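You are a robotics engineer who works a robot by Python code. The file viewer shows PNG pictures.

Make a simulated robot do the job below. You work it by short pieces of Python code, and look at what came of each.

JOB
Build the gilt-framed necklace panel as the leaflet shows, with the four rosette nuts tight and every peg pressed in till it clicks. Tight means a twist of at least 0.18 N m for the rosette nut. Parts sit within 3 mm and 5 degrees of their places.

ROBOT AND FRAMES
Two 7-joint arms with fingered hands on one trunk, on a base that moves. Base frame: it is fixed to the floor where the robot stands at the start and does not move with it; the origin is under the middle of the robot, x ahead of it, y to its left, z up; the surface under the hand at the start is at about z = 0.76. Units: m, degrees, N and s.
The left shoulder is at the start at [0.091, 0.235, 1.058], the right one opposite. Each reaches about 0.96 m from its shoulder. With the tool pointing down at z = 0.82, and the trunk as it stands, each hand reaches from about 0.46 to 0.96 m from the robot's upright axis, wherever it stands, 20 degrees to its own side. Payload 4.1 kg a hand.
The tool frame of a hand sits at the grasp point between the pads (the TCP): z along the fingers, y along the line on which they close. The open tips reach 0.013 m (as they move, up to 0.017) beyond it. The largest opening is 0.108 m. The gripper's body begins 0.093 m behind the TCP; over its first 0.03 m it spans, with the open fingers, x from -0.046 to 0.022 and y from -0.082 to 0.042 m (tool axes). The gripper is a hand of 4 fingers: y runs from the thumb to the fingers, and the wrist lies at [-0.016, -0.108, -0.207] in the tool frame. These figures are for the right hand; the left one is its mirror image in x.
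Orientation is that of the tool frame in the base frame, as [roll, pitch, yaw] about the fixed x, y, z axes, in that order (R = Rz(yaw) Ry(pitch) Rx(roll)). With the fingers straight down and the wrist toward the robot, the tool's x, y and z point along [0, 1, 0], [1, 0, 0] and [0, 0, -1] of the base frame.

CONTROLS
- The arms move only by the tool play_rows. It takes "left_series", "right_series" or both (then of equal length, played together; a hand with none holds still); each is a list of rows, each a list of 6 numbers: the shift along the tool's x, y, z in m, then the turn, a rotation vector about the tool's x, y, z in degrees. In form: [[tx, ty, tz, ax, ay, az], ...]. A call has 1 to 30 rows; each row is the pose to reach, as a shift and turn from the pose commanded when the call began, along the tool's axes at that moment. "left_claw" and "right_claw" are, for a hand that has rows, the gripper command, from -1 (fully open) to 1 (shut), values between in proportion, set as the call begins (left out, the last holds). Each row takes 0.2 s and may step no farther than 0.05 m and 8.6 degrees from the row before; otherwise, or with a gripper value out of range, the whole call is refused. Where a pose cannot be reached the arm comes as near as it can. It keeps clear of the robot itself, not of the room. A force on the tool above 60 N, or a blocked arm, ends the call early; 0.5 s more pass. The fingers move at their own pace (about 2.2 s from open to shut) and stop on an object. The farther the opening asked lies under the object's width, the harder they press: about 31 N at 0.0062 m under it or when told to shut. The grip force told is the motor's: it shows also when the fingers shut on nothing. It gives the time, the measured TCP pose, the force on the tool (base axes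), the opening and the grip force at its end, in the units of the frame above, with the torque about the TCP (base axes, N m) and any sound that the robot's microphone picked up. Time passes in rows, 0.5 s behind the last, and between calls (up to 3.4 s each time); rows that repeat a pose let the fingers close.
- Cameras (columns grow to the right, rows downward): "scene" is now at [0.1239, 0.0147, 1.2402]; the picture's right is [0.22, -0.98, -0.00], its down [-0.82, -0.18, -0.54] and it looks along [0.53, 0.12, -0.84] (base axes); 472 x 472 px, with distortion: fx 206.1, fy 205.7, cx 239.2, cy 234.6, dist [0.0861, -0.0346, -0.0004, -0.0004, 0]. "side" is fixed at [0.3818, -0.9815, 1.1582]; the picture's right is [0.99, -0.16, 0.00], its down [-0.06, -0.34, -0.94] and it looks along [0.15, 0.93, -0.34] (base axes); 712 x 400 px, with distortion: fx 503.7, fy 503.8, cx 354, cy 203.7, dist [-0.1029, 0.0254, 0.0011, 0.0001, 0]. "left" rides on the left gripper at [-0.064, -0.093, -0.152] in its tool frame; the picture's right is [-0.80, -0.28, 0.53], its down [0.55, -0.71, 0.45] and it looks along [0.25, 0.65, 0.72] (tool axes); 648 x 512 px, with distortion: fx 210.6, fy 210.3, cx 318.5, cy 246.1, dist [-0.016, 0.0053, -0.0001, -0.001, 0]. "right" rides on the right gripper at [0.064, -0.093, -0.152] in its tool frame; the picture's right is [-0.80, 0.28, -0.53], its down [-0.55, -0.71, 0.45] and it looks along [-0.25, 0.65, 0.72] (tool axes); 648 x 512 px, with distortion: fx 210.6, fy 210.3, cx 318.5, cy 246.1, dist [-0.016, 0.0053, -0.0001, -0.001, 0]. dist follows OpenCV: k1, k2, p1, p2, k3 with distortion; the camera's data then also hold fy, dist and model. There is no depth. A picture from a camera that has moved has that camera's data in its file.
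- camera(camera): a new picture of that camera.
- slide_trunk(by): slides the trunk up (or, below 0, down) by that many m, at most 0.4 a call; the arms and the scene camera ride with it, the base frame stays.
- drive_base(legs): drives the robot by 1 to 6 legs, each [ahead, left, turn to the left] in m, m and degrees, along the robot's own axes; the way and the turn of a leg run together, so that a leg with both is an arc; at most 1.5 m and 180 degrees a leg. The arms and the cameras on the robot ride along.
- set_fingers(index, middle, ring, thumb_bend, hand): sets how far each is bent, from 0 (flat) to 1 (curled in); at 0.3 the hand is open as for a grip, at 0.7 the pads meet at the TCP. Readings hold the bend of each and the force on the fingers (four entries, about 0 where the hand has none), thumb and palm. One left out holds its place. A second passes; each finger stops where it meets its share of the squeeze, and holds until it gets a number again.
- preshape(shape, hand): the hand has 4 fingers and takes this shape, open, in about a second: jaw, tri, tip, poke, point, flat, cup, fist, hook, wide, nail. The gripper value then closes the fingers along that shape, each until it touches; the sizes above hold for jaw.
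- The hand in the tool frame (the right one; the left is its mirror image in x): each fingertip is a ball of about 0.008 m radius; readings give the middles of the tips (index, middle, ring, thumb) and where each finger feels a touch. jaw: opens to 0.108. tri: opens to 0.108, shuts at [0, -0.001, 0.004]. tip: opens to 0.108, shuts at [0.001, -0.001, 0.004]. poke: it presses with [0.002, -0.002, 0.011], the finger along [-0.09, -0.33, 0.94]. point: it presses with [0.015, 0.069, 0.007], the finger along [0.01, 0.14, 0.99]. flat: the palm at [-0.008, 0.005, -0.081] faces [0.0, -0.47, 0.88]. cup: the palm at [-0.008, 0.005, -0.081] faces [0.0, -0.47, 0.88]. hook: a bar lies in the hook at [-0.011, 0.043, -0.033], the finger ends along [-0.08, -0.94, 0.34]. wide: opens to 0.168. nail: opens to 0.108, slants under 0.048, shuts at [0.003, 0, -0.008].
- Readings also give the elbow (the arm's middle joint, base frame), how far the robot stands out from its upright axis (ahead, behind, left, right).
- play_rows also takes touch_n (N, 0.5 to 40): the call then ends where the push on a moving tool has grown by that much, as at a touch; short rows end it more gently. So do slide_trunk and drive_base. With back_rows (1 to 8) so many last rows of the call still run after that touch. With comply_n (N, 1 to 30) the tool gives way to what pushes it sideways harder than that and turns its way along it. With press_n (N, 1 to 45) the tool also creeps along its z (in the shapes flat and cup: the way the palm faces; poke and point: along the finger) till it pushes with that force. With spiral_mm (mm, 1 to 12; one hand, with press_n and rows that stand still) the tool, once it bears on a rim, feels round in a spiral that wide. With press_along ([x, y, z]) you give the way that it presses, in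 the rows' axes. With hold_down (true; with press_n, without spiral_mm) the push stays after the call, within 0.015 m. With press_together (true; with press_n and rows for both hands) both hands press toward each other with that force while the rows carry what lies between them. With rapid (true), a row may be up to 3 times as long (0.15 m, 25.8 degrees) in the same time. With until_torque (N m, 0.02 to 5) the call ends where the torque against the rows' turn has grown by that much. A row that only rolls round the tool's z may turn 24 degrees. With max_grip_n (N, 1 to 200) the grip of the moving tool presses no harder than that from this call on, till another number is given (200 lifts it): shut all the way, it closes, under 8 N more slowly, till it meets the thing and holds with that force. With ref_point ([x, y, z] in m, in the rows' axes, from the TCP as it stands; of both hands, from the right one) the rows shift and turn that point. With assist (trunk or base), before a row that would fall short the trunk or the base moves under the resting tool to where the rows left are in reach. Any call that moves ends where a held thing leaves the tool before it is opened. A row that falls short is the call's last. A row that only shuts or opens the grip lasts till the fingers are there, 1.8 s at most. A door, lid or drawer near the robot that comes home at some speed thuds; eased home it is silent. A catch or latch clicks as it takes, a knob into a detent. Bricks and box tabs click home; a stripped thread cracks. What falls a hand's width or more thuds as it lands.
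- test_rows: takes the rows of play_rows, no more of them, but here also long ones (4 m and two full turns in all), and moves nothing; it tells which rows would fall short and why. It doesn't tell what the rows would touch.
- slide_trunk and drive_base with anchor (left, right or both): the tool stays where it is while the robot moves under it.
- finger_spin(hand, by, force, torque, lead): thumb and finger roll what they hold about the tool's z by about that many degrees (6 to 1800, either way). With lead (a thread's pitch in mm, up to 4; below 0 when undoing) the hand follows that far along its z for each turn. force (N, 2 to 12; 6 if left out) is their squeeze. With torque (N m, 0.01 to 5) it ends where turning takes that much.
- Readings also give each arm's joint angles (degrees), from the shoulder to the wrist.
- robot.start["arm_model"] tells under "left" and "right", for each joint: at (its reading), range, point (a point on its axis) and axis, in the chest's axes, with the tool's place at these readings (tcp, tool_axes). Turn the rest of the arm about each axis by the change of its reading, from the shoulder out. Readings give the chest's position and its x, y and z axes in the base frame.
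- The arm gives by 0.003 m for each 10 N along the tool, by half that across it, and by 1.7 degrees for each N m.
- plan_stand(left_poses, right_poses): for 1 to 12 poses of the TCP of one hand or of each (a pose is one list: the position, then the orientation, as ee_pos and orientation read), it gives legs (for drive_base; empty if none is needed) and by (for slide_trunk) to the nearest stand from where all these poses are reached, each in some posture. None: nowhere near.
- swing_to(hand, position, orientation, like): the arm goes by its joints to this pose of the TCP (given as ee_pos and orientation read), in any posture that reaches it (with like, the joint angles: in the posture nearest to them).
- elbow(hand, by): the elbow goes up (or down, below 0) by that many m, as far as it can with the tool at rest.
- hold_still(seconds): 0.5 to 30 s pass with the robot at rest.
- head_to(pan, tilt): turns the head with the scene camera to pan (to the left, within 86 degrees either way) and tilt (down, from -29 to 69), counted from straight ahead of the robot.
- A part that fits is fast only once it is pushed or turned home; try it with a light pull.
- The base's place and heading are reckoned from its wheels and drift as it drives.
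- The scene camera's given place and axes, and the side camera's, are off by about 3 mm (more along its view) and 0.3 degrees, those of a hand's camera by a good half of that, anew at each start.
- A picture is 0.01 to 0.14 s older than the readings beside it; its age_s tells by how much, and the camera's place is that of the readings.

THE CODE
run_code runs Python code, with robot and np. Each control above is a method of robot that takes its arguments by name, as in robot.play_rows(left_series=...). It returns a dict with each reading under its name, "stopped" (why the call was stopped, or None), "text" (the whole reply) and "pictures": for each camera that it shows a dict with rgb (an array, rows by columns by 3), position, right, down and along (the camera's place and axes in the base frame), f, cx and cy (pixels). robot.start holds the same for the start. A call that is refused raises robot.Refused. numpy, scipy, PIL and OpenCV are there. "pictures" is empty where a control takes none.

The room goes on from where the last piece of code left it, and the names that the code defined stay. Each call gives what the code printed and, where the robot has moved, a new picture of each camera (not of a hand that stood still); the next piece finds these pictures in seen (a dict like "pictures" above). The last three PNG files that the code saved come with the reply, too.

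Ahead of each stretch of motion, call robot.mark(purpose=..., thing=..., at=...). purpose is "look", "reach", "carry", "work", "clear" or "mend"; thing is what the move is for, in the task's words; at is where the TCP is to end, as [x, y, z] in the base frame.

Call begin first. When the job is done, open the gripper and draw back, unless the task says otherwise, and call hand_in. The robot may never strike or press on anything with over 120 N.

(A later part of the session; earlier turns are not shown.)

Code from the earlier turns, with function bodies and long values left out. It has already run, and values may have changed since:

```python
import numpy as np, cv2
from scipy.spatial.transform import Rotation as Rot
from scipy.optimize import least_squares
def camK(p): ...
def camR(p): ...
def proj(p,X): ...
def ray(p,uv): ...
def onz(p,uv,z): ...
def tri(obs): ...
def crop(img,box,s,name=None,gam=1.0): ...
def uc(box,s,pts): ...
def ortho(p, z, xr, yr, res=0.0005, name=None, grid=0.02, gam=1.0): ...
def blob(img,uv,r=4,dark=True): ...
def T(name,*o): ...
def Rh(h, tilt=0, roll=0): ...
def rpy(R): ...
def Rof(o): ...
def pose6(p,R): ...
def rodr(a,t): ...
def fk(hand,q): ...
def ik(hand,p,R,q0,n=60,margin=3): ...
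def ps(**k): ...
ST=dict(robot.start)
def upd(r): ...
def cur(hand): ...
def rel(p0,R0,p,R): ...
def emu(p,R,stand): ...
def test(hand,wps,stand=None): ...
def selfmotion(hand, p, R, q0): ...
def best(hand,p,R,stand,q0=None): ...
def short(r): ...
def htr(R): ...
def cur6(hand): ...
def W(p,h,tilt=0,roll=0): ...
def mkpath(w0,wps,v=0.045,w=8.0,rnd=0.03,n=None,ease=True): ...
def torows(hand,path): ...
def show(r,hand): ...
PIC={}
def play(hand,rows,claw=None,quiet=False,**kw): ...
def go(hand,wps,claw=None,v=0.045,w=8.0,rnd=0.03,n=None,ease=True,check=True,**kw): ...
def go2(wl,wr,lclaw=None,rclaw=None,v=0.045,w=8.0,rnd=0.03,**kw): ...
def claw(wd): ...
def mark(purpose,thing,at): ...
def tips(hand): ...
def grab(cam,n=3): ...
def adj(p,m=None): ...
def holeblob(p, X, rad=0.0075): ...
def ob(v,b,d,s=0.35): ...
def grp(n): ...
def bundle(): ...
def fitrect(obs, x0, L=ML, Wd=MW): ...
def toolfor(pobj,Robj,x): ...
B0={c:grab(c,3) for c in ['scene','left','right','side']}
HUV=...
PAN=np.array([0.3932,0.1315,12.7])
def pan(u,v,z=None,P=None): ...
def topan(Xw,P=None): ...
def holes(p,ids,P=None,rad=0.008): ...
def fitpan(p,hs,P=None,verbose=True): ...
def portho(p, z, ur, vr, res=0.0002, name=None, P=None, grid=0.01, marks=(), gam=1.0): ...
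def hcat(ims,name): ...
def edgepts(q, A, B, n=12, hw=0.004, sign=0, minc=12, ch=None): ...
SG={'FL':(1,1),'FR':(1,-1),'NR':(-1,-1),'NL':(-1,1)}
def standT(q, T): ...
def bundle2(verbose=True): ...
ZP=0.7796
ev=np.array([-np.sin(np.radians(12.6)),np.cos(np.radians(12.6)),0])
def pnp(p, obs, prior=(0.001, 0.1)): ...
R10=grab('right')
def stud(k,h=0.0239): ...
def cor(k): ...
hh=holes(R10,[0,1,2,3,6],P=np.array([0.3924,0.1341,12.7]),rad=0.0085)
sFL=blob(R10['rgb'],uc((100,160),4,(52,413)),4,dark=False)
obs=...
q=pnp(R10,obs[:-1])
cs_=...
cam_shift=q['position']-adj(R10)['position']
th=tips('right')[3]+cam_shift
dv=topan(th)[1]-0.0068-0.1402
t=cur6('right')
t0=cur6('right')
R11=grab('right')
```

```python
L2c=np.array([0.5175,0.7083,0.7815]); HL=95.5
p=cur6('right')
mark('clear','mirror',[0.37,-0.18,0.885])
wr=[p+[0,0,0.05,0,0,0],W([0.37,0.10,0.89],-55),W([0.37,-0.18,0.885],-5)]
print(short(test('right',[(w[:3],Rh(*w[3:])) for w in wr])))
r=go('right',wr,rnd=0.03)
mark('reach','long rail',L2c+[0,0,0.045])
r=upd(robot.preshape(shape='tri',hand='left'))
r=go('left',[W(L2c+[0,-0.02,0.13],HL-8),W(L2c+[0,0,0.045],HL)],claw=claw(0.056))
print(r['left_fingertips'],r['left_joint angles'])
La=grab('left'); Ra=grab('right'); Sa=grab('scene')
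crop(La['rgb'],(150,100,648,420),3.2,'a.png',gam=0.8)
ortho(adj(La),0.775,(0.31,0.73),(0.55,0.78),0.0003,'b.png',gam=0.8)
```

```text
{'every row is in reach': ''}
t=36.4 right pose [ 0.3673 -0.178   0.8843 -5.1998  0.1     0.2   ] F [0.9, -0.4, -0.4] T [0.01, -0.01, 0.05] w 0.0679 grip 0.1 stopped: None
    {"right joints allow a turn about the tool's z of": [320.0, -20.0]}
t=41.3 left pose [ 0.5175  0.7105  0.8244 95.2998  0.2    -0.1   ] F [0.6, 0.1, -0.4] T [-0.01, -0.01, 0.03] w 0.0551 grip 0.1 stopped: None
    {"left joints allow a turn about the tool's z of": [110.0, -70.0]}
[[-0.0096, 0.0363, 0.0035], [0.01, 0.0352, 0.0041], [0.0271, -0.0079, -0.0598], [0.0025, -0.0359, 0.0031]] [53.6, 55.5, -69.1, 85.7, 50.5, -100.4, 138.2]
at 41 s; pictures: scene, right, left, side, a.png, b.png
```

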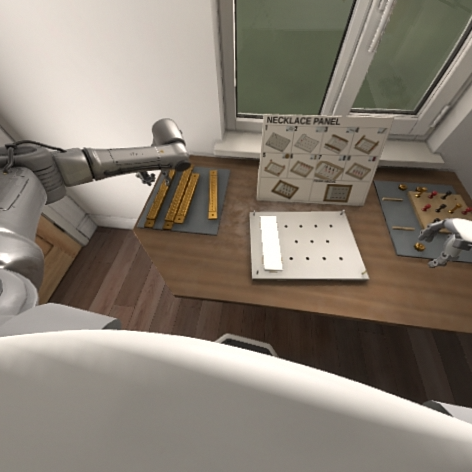

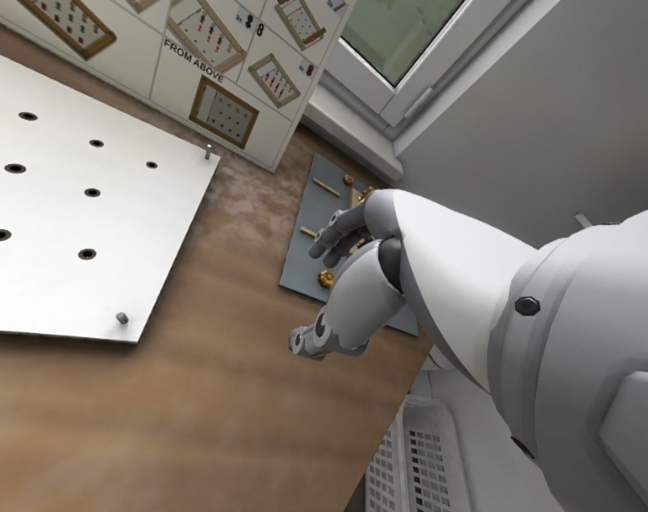

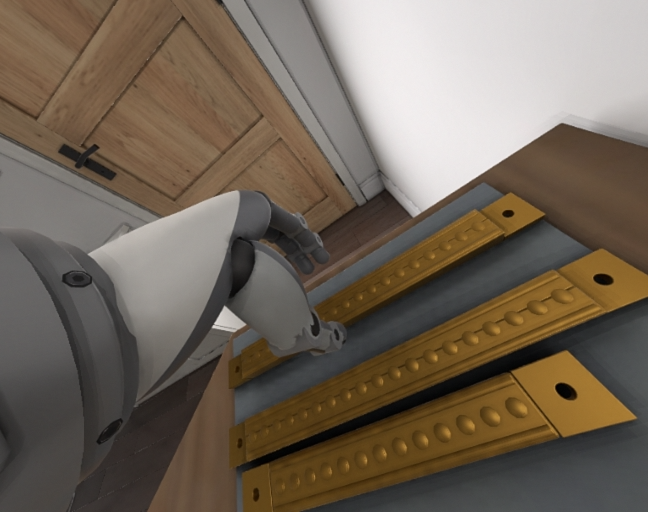

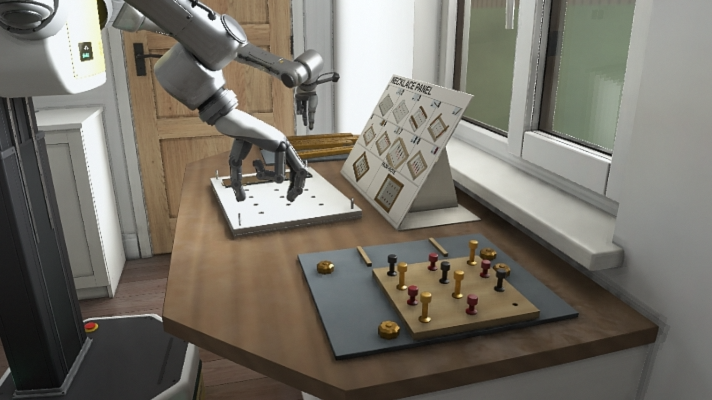

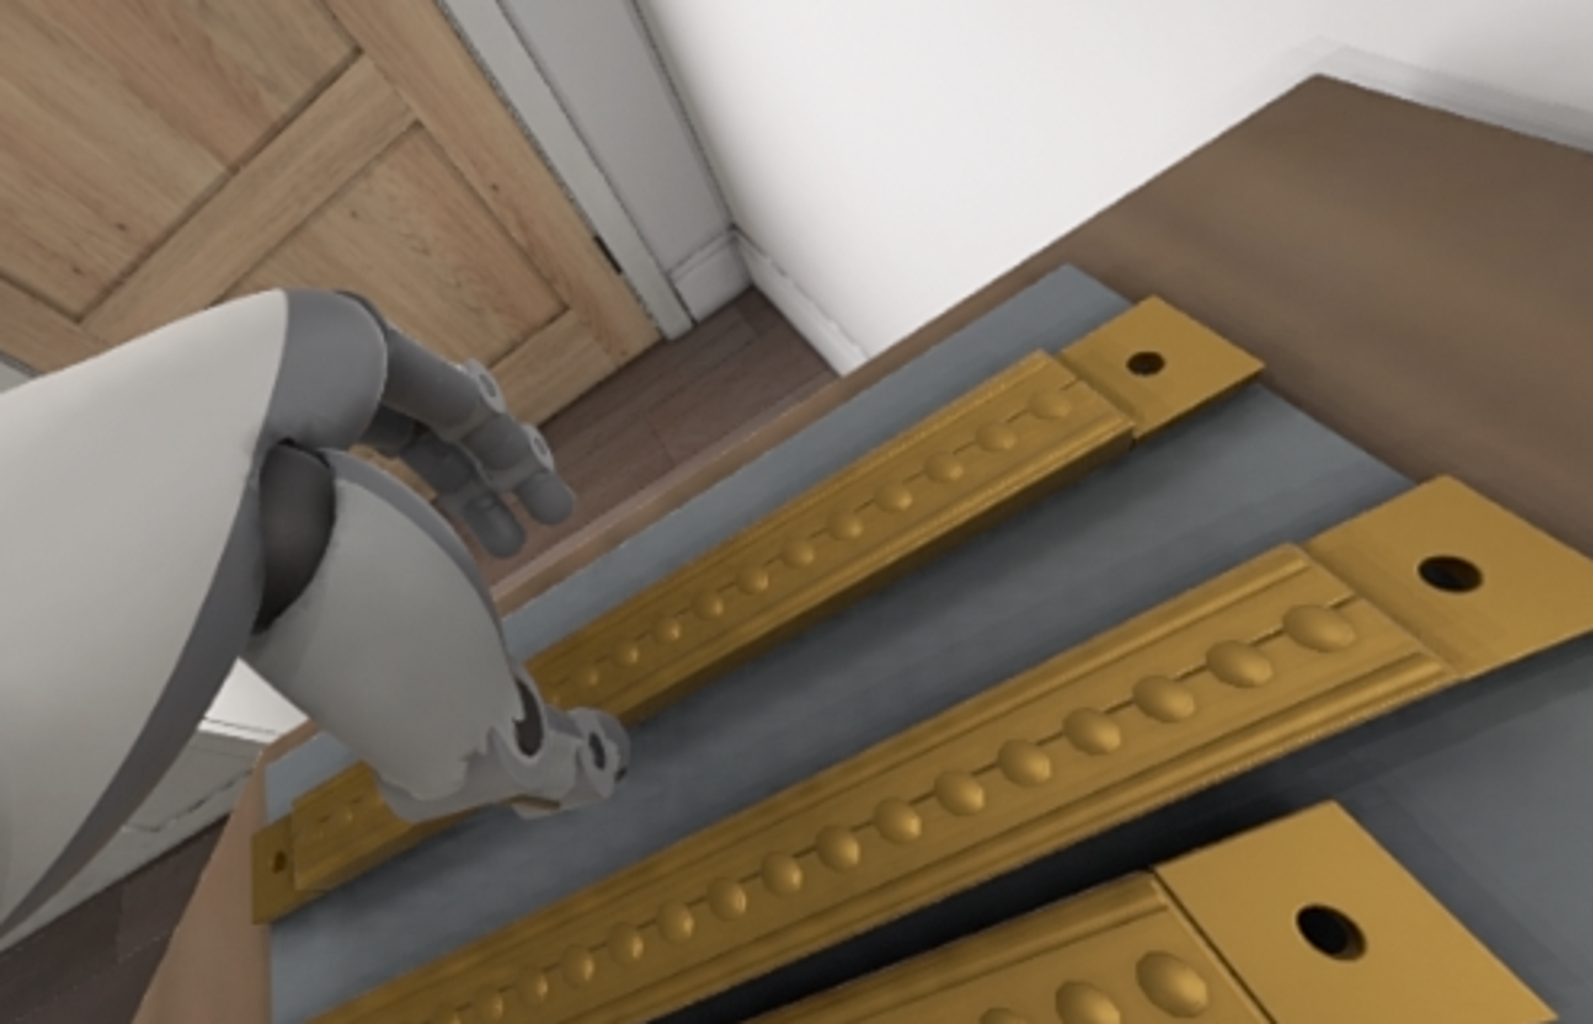

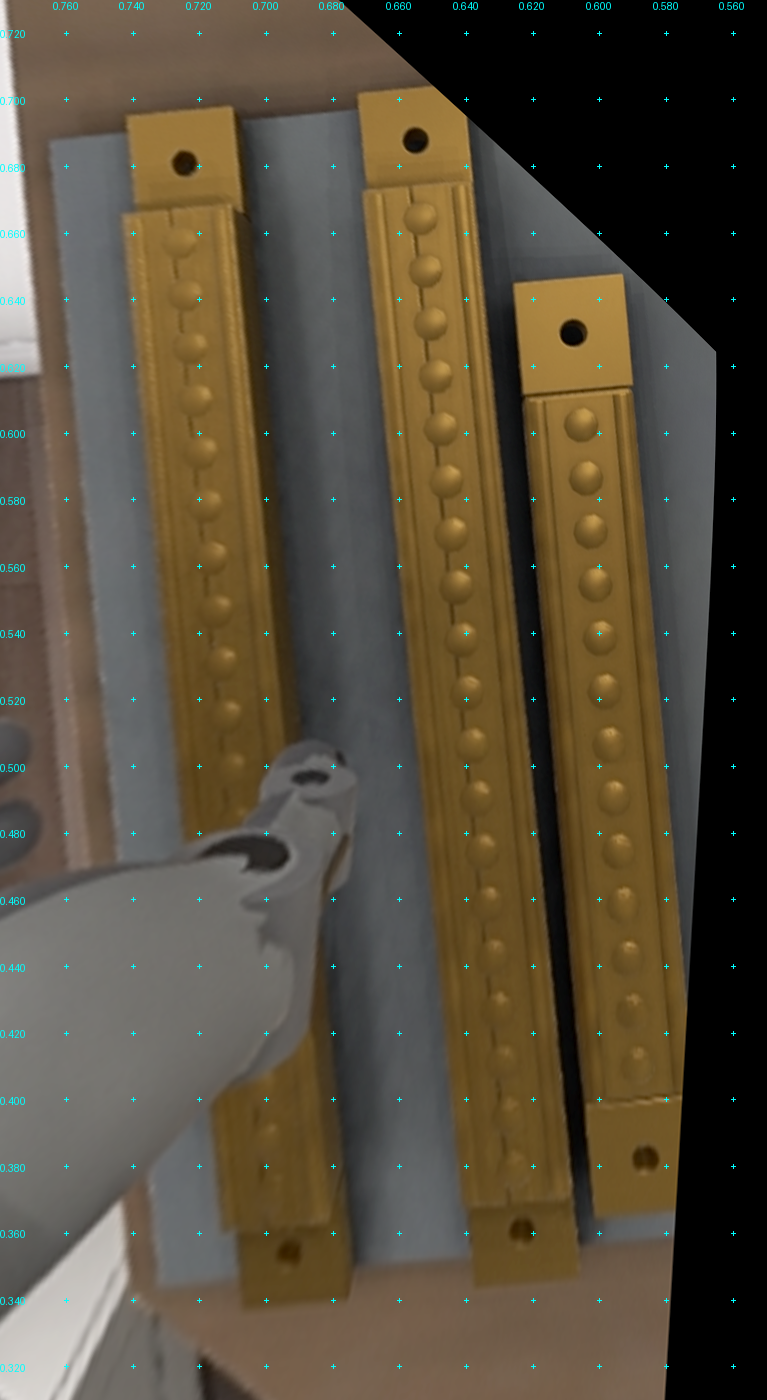

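```python
La=grab('left',8)
crop(La['rgb'],(430,185,560,290),11,'a.png',gam=0.6)
crop(La['rgb'],(222,330,300,410),13,'b.png',gam=0.6)
hcat([crop(R11['rgb'],(30,0,180,120),6.5,gam=0.7),crop(B0['right']['rgb'],(50,40,200,160),6.5,gam=0.6)],'c.png')
```

```text
at 41 s; pictures: a.png, b.png, c.png
```

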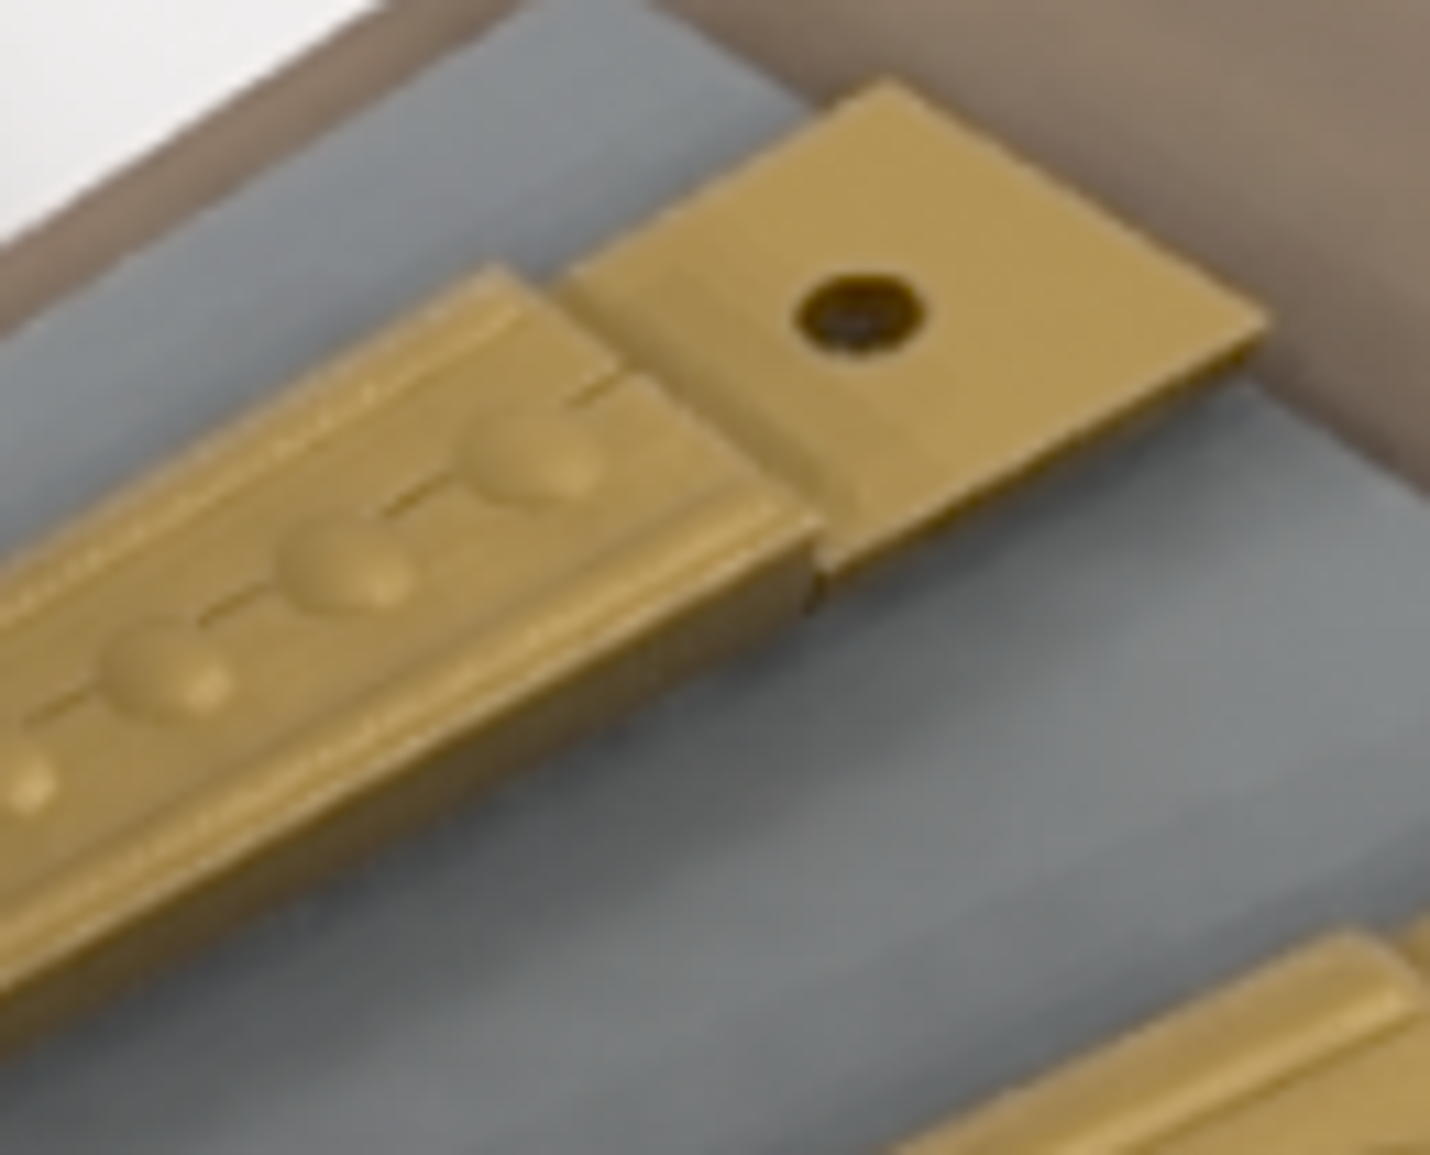

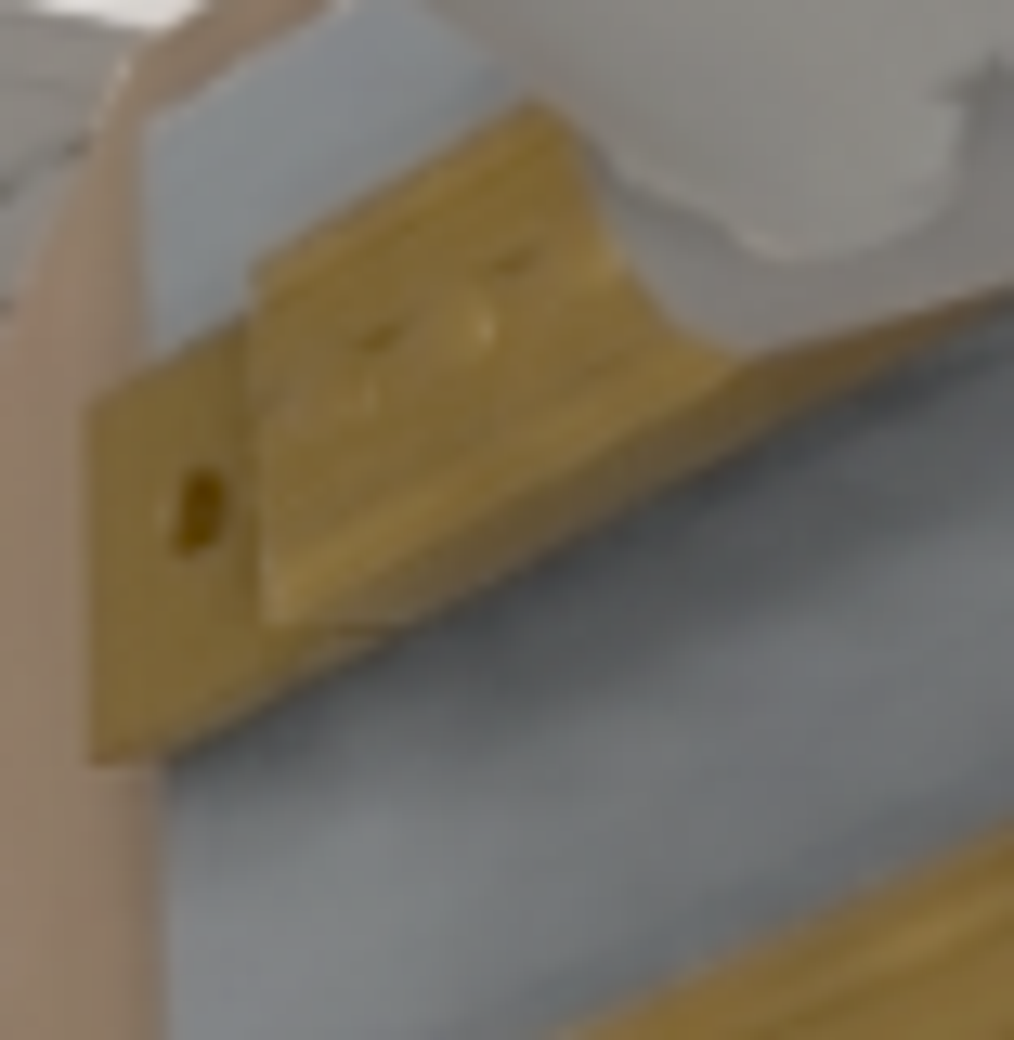

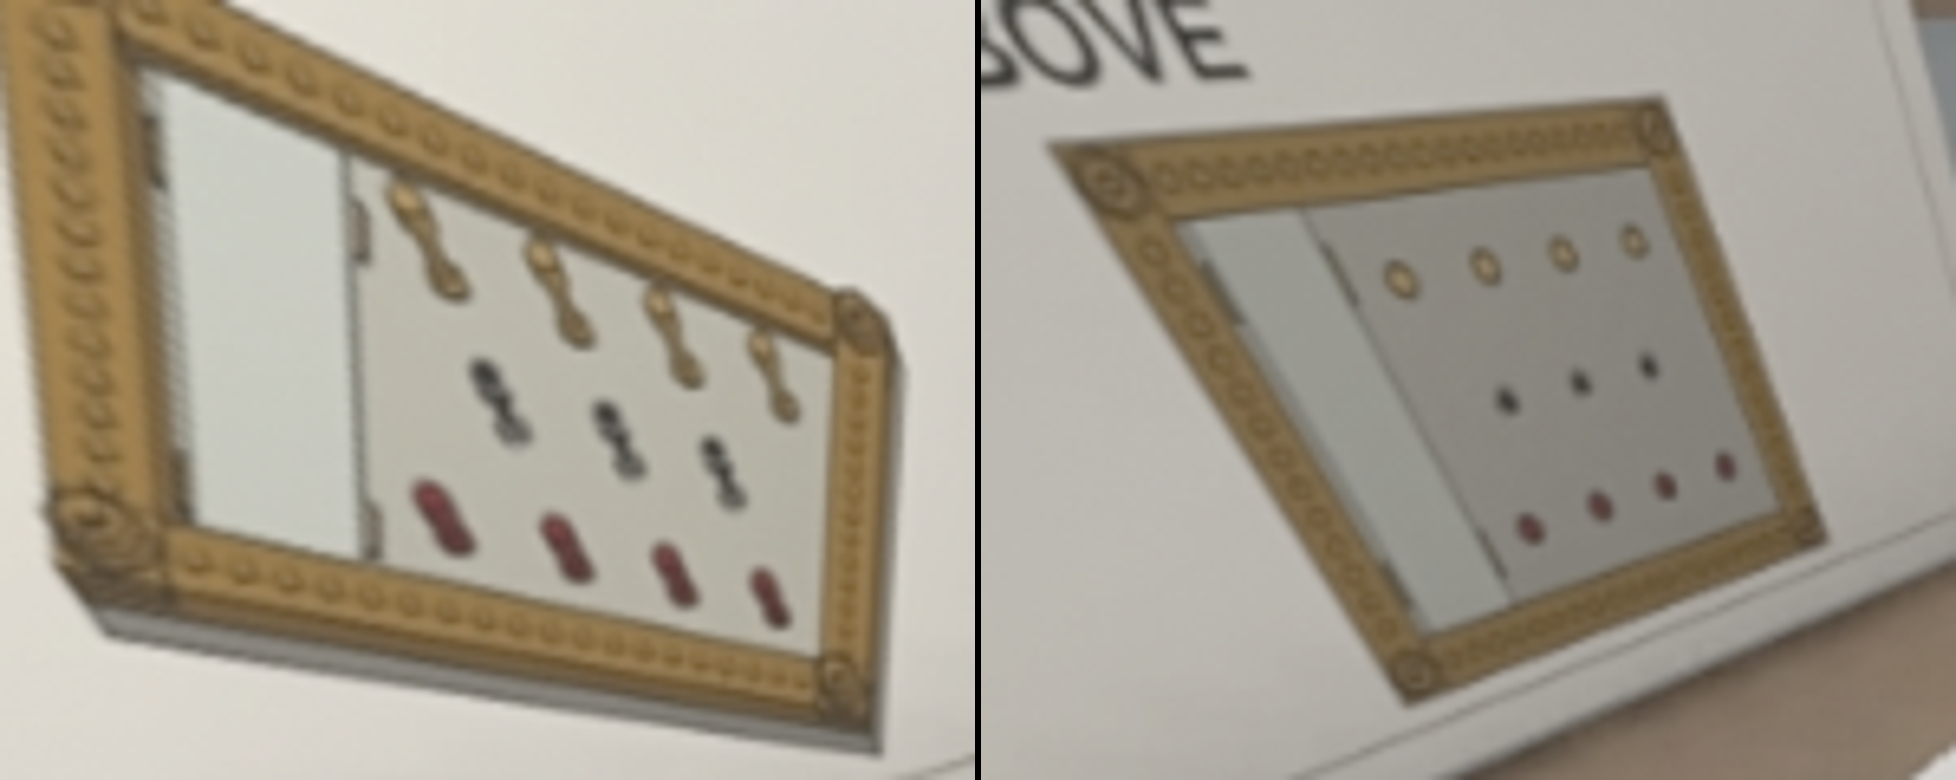

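```python
def railhole(p,Xg,rad=0.0048,q=None):
    q=adj(p) if q is None else q; X=np.array(Xg,float)
    for it in range(4):
        g=np.arange(-rad*1.5,rad*1.5+1e-9,0.0002); A,B=np.meshgrid(g,g,indexing='ij')
        uv=proj(q,np.stack([X[0]+A,X[1]+B,0*A+X[2]],-1)).astype(np.float32)
        if uv.min()<1 or uv[...,0].max()>p['rgb'].shape[1]-2 or uv[...,1].max()>p['rgb'].shape[0]-2: return None
        im=cv2.remap(np.ascontiguousarray(p['rgb'][...,0]).astype(np.float32),uv[...,0],uv[...,1],cv2.INTER_LINEAR)
        rr=np.hypot(A,B); bg=np.median(im[(rr>rad*1.05)&(rr<rad*1.4)]); lo=np.percentile(im[rr<rad],10)
        if bg-lo<12: return None
        m=np.clip(((bg-im)/(bg-lo)-0.25)/0.3,0,1)*(rr<rad*1.25)
        X[0]+=(m*A).sum()/m.sum(); X[1]+=(m*B).sum()/m.sum()
    return proj(q,X),X,2*np.sqrt(m.sum()/np.pi)*0.0002
RH={}
for n,g_,z in [('L2f',(0.681,0.7245),0.775),('L2n',(0.354,0.693),0.775),('L1f',(0.688,0.655),0.775),('L1n',(0.361,0.623),0.775),('S2f',(0.6285,0.608),0.783),('S2n',(0.39,0.587),0.783)]:
    a=railhole(La,[*g_,z]); b=railhole(B0['left'],[*g_,z]) if n not in('L2f','L1f') else None
    print(n,a[1],a[2],None if b is None else (b[1],tri([(adj(La),a[0]),(adj(B0['left']),b[0])])))
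    RH[n]=a[1]
c=(RH['L2f']+RH['L2n'])/2; d=RH['L2f']-RH['L2n']; HL=90+np.degrees(np.arctan2(d[1],d[0])); print(c,HL,np.linalg.norm(d))
g=np.r_[c[:2],0.7812]-Rh(HL)@[0.001,0,0]
mark('reach','long rail',g)
r=go('left',[W(g,HL)],v=0.02)
Lb=grab('left',2)
r=play('left',[[0]*6],claw=1,max_grip_n=14)
print(r['left_fingertips'],r['left_finger forces'])
```

```text
L2f [0.681  0.7247 0.775 ] 0.007800205 None
L2n [0.355  0.6932 0.775 ] 0.007681497 (array([0.3538, 0.694 , 0.775 ]), (array([0.3538, 0.6939, 0.7743]), [array([-0.18, -0.32]), array([ 0.17, -0.13])]))
L1f [0.688  0.6554 0.775 ] 0.00787653 None
L1n [0.3614 0.6234 0.775 ] 0.0077398825 (array([0.3604, 0.6246, 0.775 ]), (array([0.3607, 0.6239, 0.7749]), [array([-0.37, -0.61]), array([ 0.21, -0.27])]))
S2f [0.6286 0.6089 0.783 ] 0.007972125 (array([0.6279, 0.609 , 0.783 ]), (array([0.6283, 0.609 , 0.783 ]), [array([-0.91, -0.09]), array([-0.02, -0.13])]))
S2n [0.391  0.5881 0.783 ] 0.0075836857 (array([0.3903, 0.5887, 0.783 ]), (array([0.3905, 0.5884, 0.7829]), [array([-0.31, -0.51]), array([ 0.12, -0.19])]))
[0.518 0.709 0.775] 95.51042557986617 0.3275544222928637
t=42.5 left pose [ 0.5178  0.7091  0.783  95.7997 -0.2     0.2   ] F [-0.4, -0.9, -0.2] T [0.0, 0.03, 0.0] w 0.0551 grip 0.0 stopped: None
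    {"left joints allow a turn about the tool's z of": [120.0, -60.0]}
t=44.4 left pose [ 0.5177  0.7089  0.783  95.7997 -0.2     0.2   ] F [-0.3, 0.6, 0.0] T [0.02, -0.03, 0.03] w 0.0276 grip 14.3 stopped: None
    {'left_mean force': [0.19, 0.19, 0.06], 'left_touch': [[-0.009, 0.0151, 0.0039], [0.0093, 0.0143, 0.0041], None, [0.001, -0.0169, 0.003]], 'right_mean force': [0.09, 0.25, -0.26], "left joints allow a turn about the tool's z of": [120.0, -60.0]}
[[-0.0088, 0.0195, 0.0042], [0.009, 0.02, 0.004], [0.0269, -0.0074, -0.0647], [0.001, -0.0225, 0.003]] [5.8, 6.2, 0.0, 0.0, 12.1, 0.0]
at 44 s; pictures: scene, left, side
```

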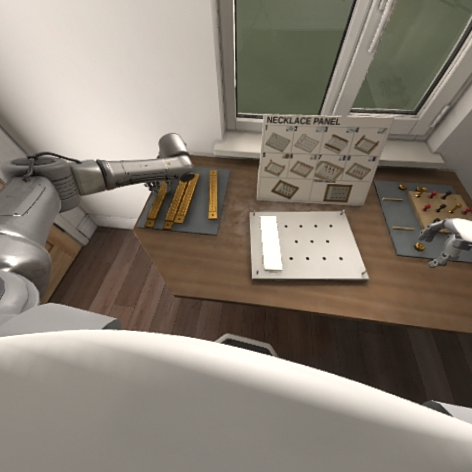

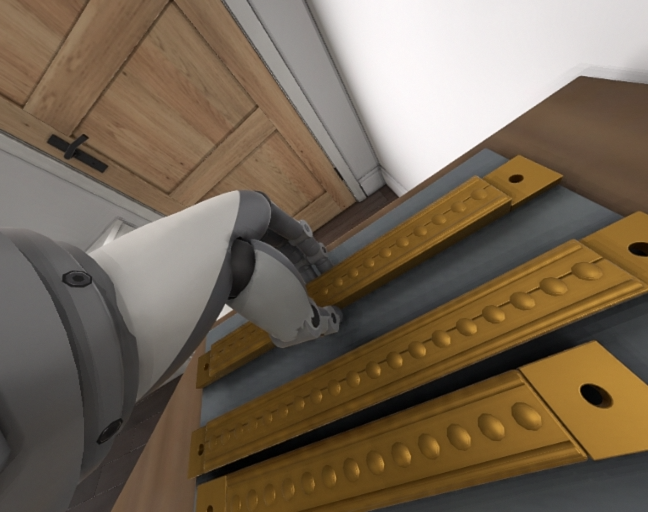

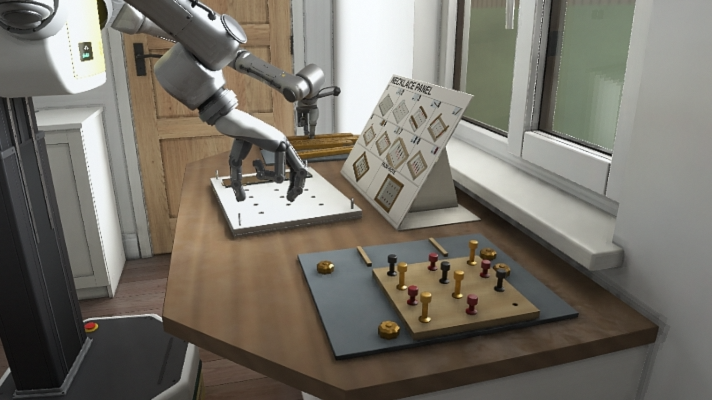

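```python
lib8=r'''
CMD={}
def sync(hand): CMD[hand]=cur6(hand).copy()
def cmdpose(hand): w=CMD[hand]; return w[:3].copy(),Rh(*w[3:])
def torows(hand,path):
    p0,R0=cmdpose(hand)
    return [rel(p0,R0,w[:3],Rh(*w[3:])) for w in path]
def after(hand,rows,r,free=True):
    if r['stopped'] or not free: sync(hand); return
    p0,R0=cmdpose(hand); l=np.array(rows[-1])
    CMD[hand]=np.r_[p0+R0@l[:3],htr(R0@Rot.from_rotvec(np.radians(l[3:])).as_matrix())]
def play(hand,rows,claw=None,quiet=False,**kw):
    a={hand+'_series':[[float(x) for x in r] for r in rows]}
    if claw is not None: a[hand+'_claw']=float(claw)
    r=upd(robot.play_rows(**a,**kw)); PIC.update(r['pictures'])
    after(hand,rows,r,free=not any(k in kw for k in('press_n','comply_n','spiral_mm')))
    if not quiet: show(r,hand)
    return r
def show(r,hand):
    e=cur6(hand)-CMD.get(hand,cur6(hand))
    print('t=%.1f'%r['time_s'],hand,'pose',np.round(cur6(hand),4),'err mm',np.round(e[:3]*1e3,1),'F',r[hand+'_contact_force'],'T',r[hand+'_wrist_torque'],'w',r[hand+'_width'],'grip',r[hand+'_finger_force'],'stopped:',r['stopped'])
    other='left' if hand=='right' else 'right'
    ex={k:v for k,v in r.items() if k not in robot.start and k!='pictures' and not k.startswith(other) and 'joints allow' not in k and not k.startswith('stopped in')}
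    if ex: print('   ',ex)
def go(hand,wps,claw=None,v=0.045,w=8.0,rnd=0.03,n=None,ease=True,check=True,**kw):
    path=mkpath(CMD[hand],wps,v,w,rnd,n,ease)
    r=None
    for i in range(0,len(path),30):
        rows=torows(hand,path[i:i+30])
        if check:
            t=robot.test_rows(**{hand+'_series':rows})
            if 'every row is in reach' not in t['text']: raise RuntimeError(t['text'])
        r=play(hand,rows,claw,**kw); claw=None
        if r['stopped']: break
    return r
def test(hand,wps,stand=None):
    p0,R0=cmdpose(hand)
    rows=[rel(p0,R0,*(emu(p,R,stand) if stand is not None else (np.asarray(p),R))) for p,R in wps]
    return robot.test_rows(**{hand+'_series':rows})
def intool(p,Xw): return p['Rt'].T@(np.asarray(Xw)-p['tcp'])
def fromtool(p,Xt): return p['tcp']+p['Rt']@np.asarray(Xt)
'''
open('lib8.py','w').write(lib8); exec(lib8)
sync('left'); sync('right')
Lc=grab('left',3)
ha=railhole(Lc,RH['L2f']); hb=railhole(Lc,RH['L2n']+[0,0,0])
print(ha,hb,np.linalg.norm(ha[1]-hb[1]))
HA,HB=intool(Lc,ha[1]),intool(Lc,hb[1]); print(HA,HB)
PAN[:]=[0.3922,0.1334,12.75]
def railtool(Sa_,Sb_,HA,HB,z):
    # tool pose that puts hole A over Sa_ and hole B over Sb_
    d=np.asarray(Sb_)-Sa_; dt=HB-HA
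    h=np.degrees(np.arctan2(d[1],d[0]))-90+np.degrees(np.arctan2(dt[1],dt[0]))
    h=(h+180)%360-180
    c=(np.asarray(Sa_)+Sb_)/2-Rh(h)@((HA+HB)/2)
    return W([c[0],c[1],z],h)
wt=railtool(stud('NR'),stud('NL'),HA,HB,0.8265); print(wt)
p=CMD['left']
wps=[p+[0,0,0.06,0,0,0],W([0.38,0.48,0.86],62),wt+[-0.005,0.03,0.025,4,0,0],wt]
print(short(test('left',[(w[:3],Rh(*w[3:])) for w in wps+[wt-[0,0,0.03,0,0,0]]])))
mark('carry','long rail',wt-[0,0,0.03,0,0,0])
r=go('left',wps,v=0.04,w=6,rnd=0.025)
print(r['left_fingertips'],r['left_joint angles'])
Ld=grab('left',3); Rd=grab('right',3); Sd=grab('scene',3); sd5=grab('side',3)
```

```text
(array([515.451 , 178.3104]), array([0.6832, 0.7236, 0.775 ]), np.float32(0.0077388813)) (array([206.1903, 366.3359]), array([0.3553, 0.6911, 0.775 ]), np.float32(0.007709606)) 0.32946340569189075
[-0.1661 -0.0021  0.0074] [ 0.1633 -0.0013  0.0086]
[ 0.2768  0.1087  0.8265 12.8869  0.      0.    ]
{'every row is in reach': ''}
t=49.7 left pose [ 0.276   0.1093  0.825  12.6998  0.1    -0.2   ] err mm [-0.8  0.6 -1.5] F [-0.1, 0.8, -0.8] T [0.01, 0.02, 0.02] w 0.0268 grip 13.9 stopped: None
    {'left_touch': [[-0.0097, 0.0148, 0.0041], [0.0088, 0.0155, 0.0036], None, [0.0007, -0.0166, 0.003]]}
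[[-0.0101, 0.0208, 0.004], [0.009, 0.02, 0.004], [0.0263, -0.0051, -0.0709], [0.001, -0.0225, 0.003]] [79.6, 5.1, -102.7, 114.7, 43.7, -102.0, 145.3]
at 50 s; pictures: scene, left, side
```

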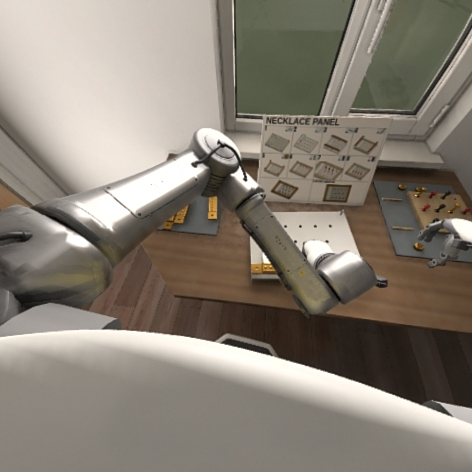

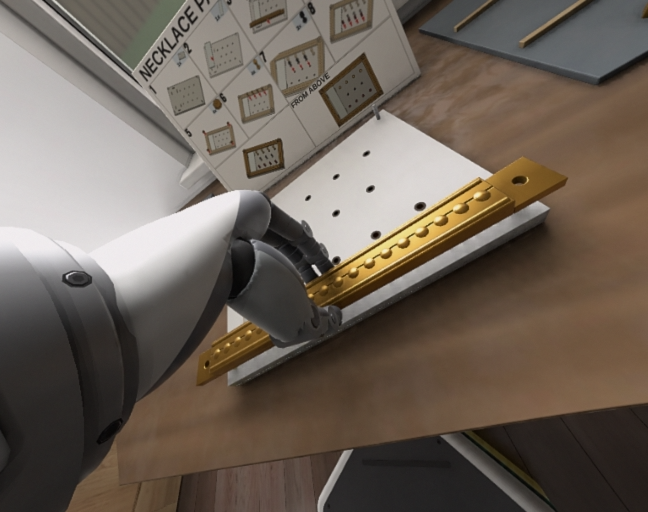

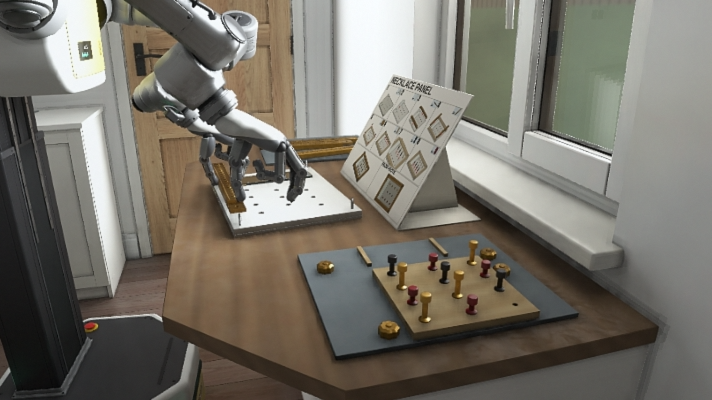

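```python
crop(Ld['rgb'],(190,90,600,400),3.6,'a.png',gam=0.8)
crop(Rd['rgb'],(0,90,260,400),4,'b.png',gam=0.8)
hcat([crop(Sd['rgb'],(240,250,290,290),16),crop(sd5['rgb'],(195,150,275,245),9)],'c.png')
```

```text
at 50 s; pictures: a.png, b.png, c.png
```

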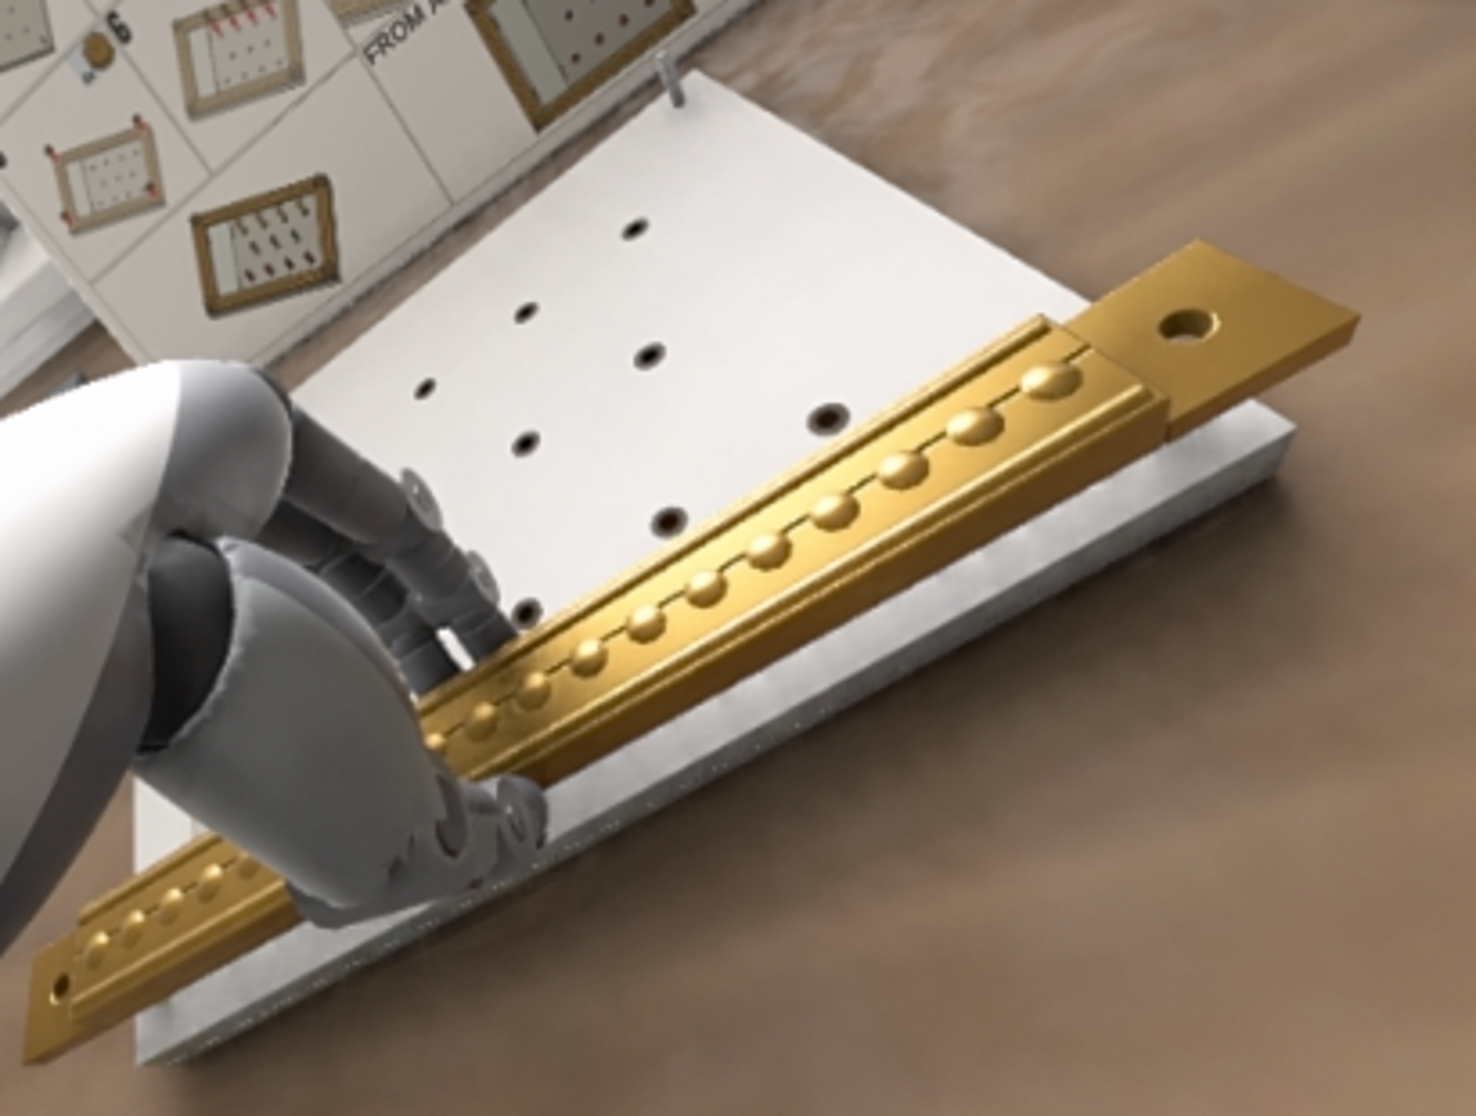

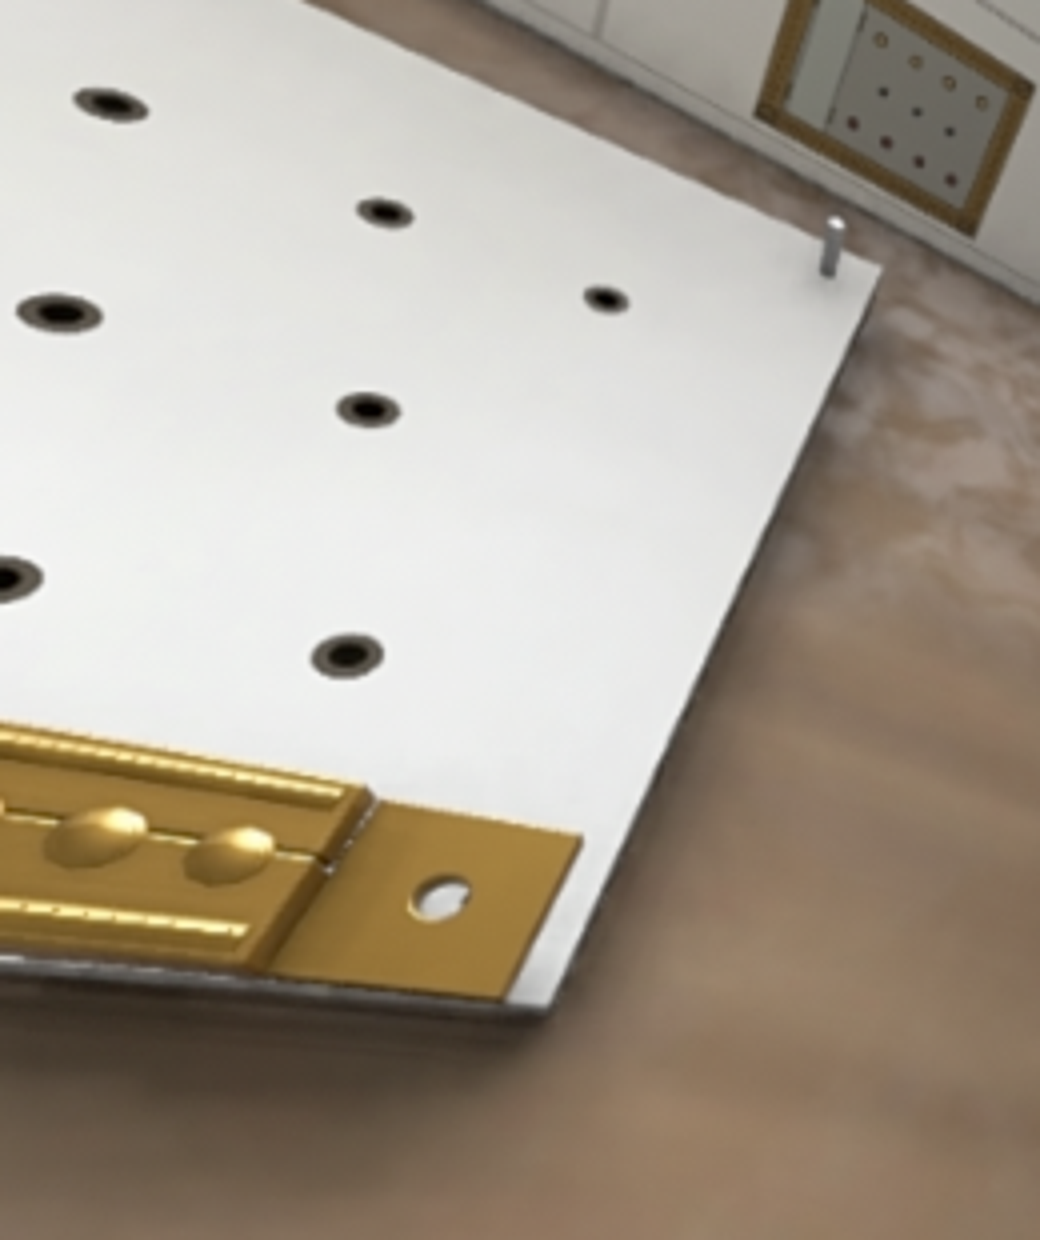

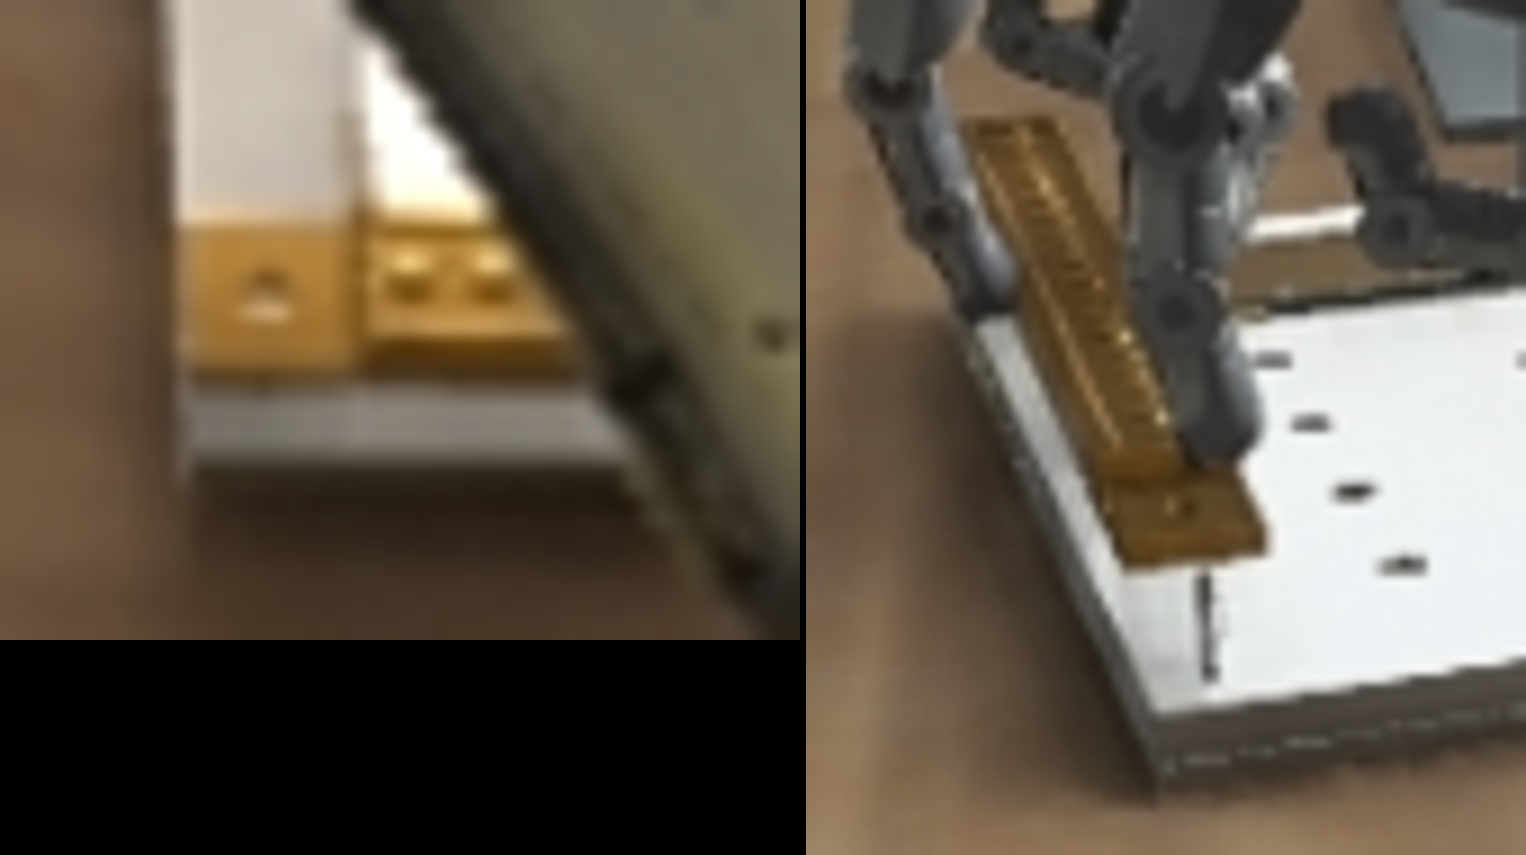

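```python
hcat([crop(Ra['rgb'],(105,300,150,350),14),crop(Ra['rgb'],(195,135,230,170),20)],'a.png')
hcat([crop(Ld['rgb'],(500,150,575,225),11,gam=0.8),crop(Ld['rgb'],(190,340,245,395),15,gam=0.7)],'b.png')
print(fitpan(Ld,holes(Ld,[1,2,3,5,6,9,10])), fitpan(Rd,holes(Rd,[1,2,3,5,6,10])),fitpan(Ra,holes(Ra,[1,2,3,5,6,10])), fitpan(Sa,holes(Sa,range(11),rad=0.011)))
print(Ra['position'],Rd['position'])
```

```text
left [ 0.3948  0.1349 12.5822] [1, 2, 3, 5, 6, 9, 10] res mm [-0.88 -0.92 -0.67 -0.33 -0.69  0.34 -0.19 -0.45 -0.08  0.1   1.92  0.48  0.59  0.78]
right [ 0.3922  0.1344 12.6812] [2, 3, 6, 10] res mm [-0.18 -0.19 -0.3   0.05  0.07 -0.07  0.4   0.21]
right [ 0.3922  0.1342 12.6745] [2, 3, 6, 10] res mm [-0.19 -0.14 -0.25 -0.01  0.07 -0.06  0.37  0.2 ]
scene [ 0.3921  0.1327 12.7229] [0, 1, 2, 3, 4, 5, 6, 7, 8, 9, 10] res mm [ 0.06 -0.28  0.06 -0.17 -0.19 -0.1   0.03  0.14 -0.08  0.31 -0.24  0.22 -0.   -0.31  0.01 -0.07 -0.03 -0.16 -0.02  0.25  0.39  0.17]
[ 0.3948  0.1349 12.5822] [ 0.3922  0.1344 12.6812] [ 0.3922  0.1342 12.6745] [ 0.3921  0.1327 12.7229]
[ 0.2813 -0.1054  1.038 ] [ 0.2812 -0.1059  1.0381]
at 50 s; pictures: a.png, b.png
```

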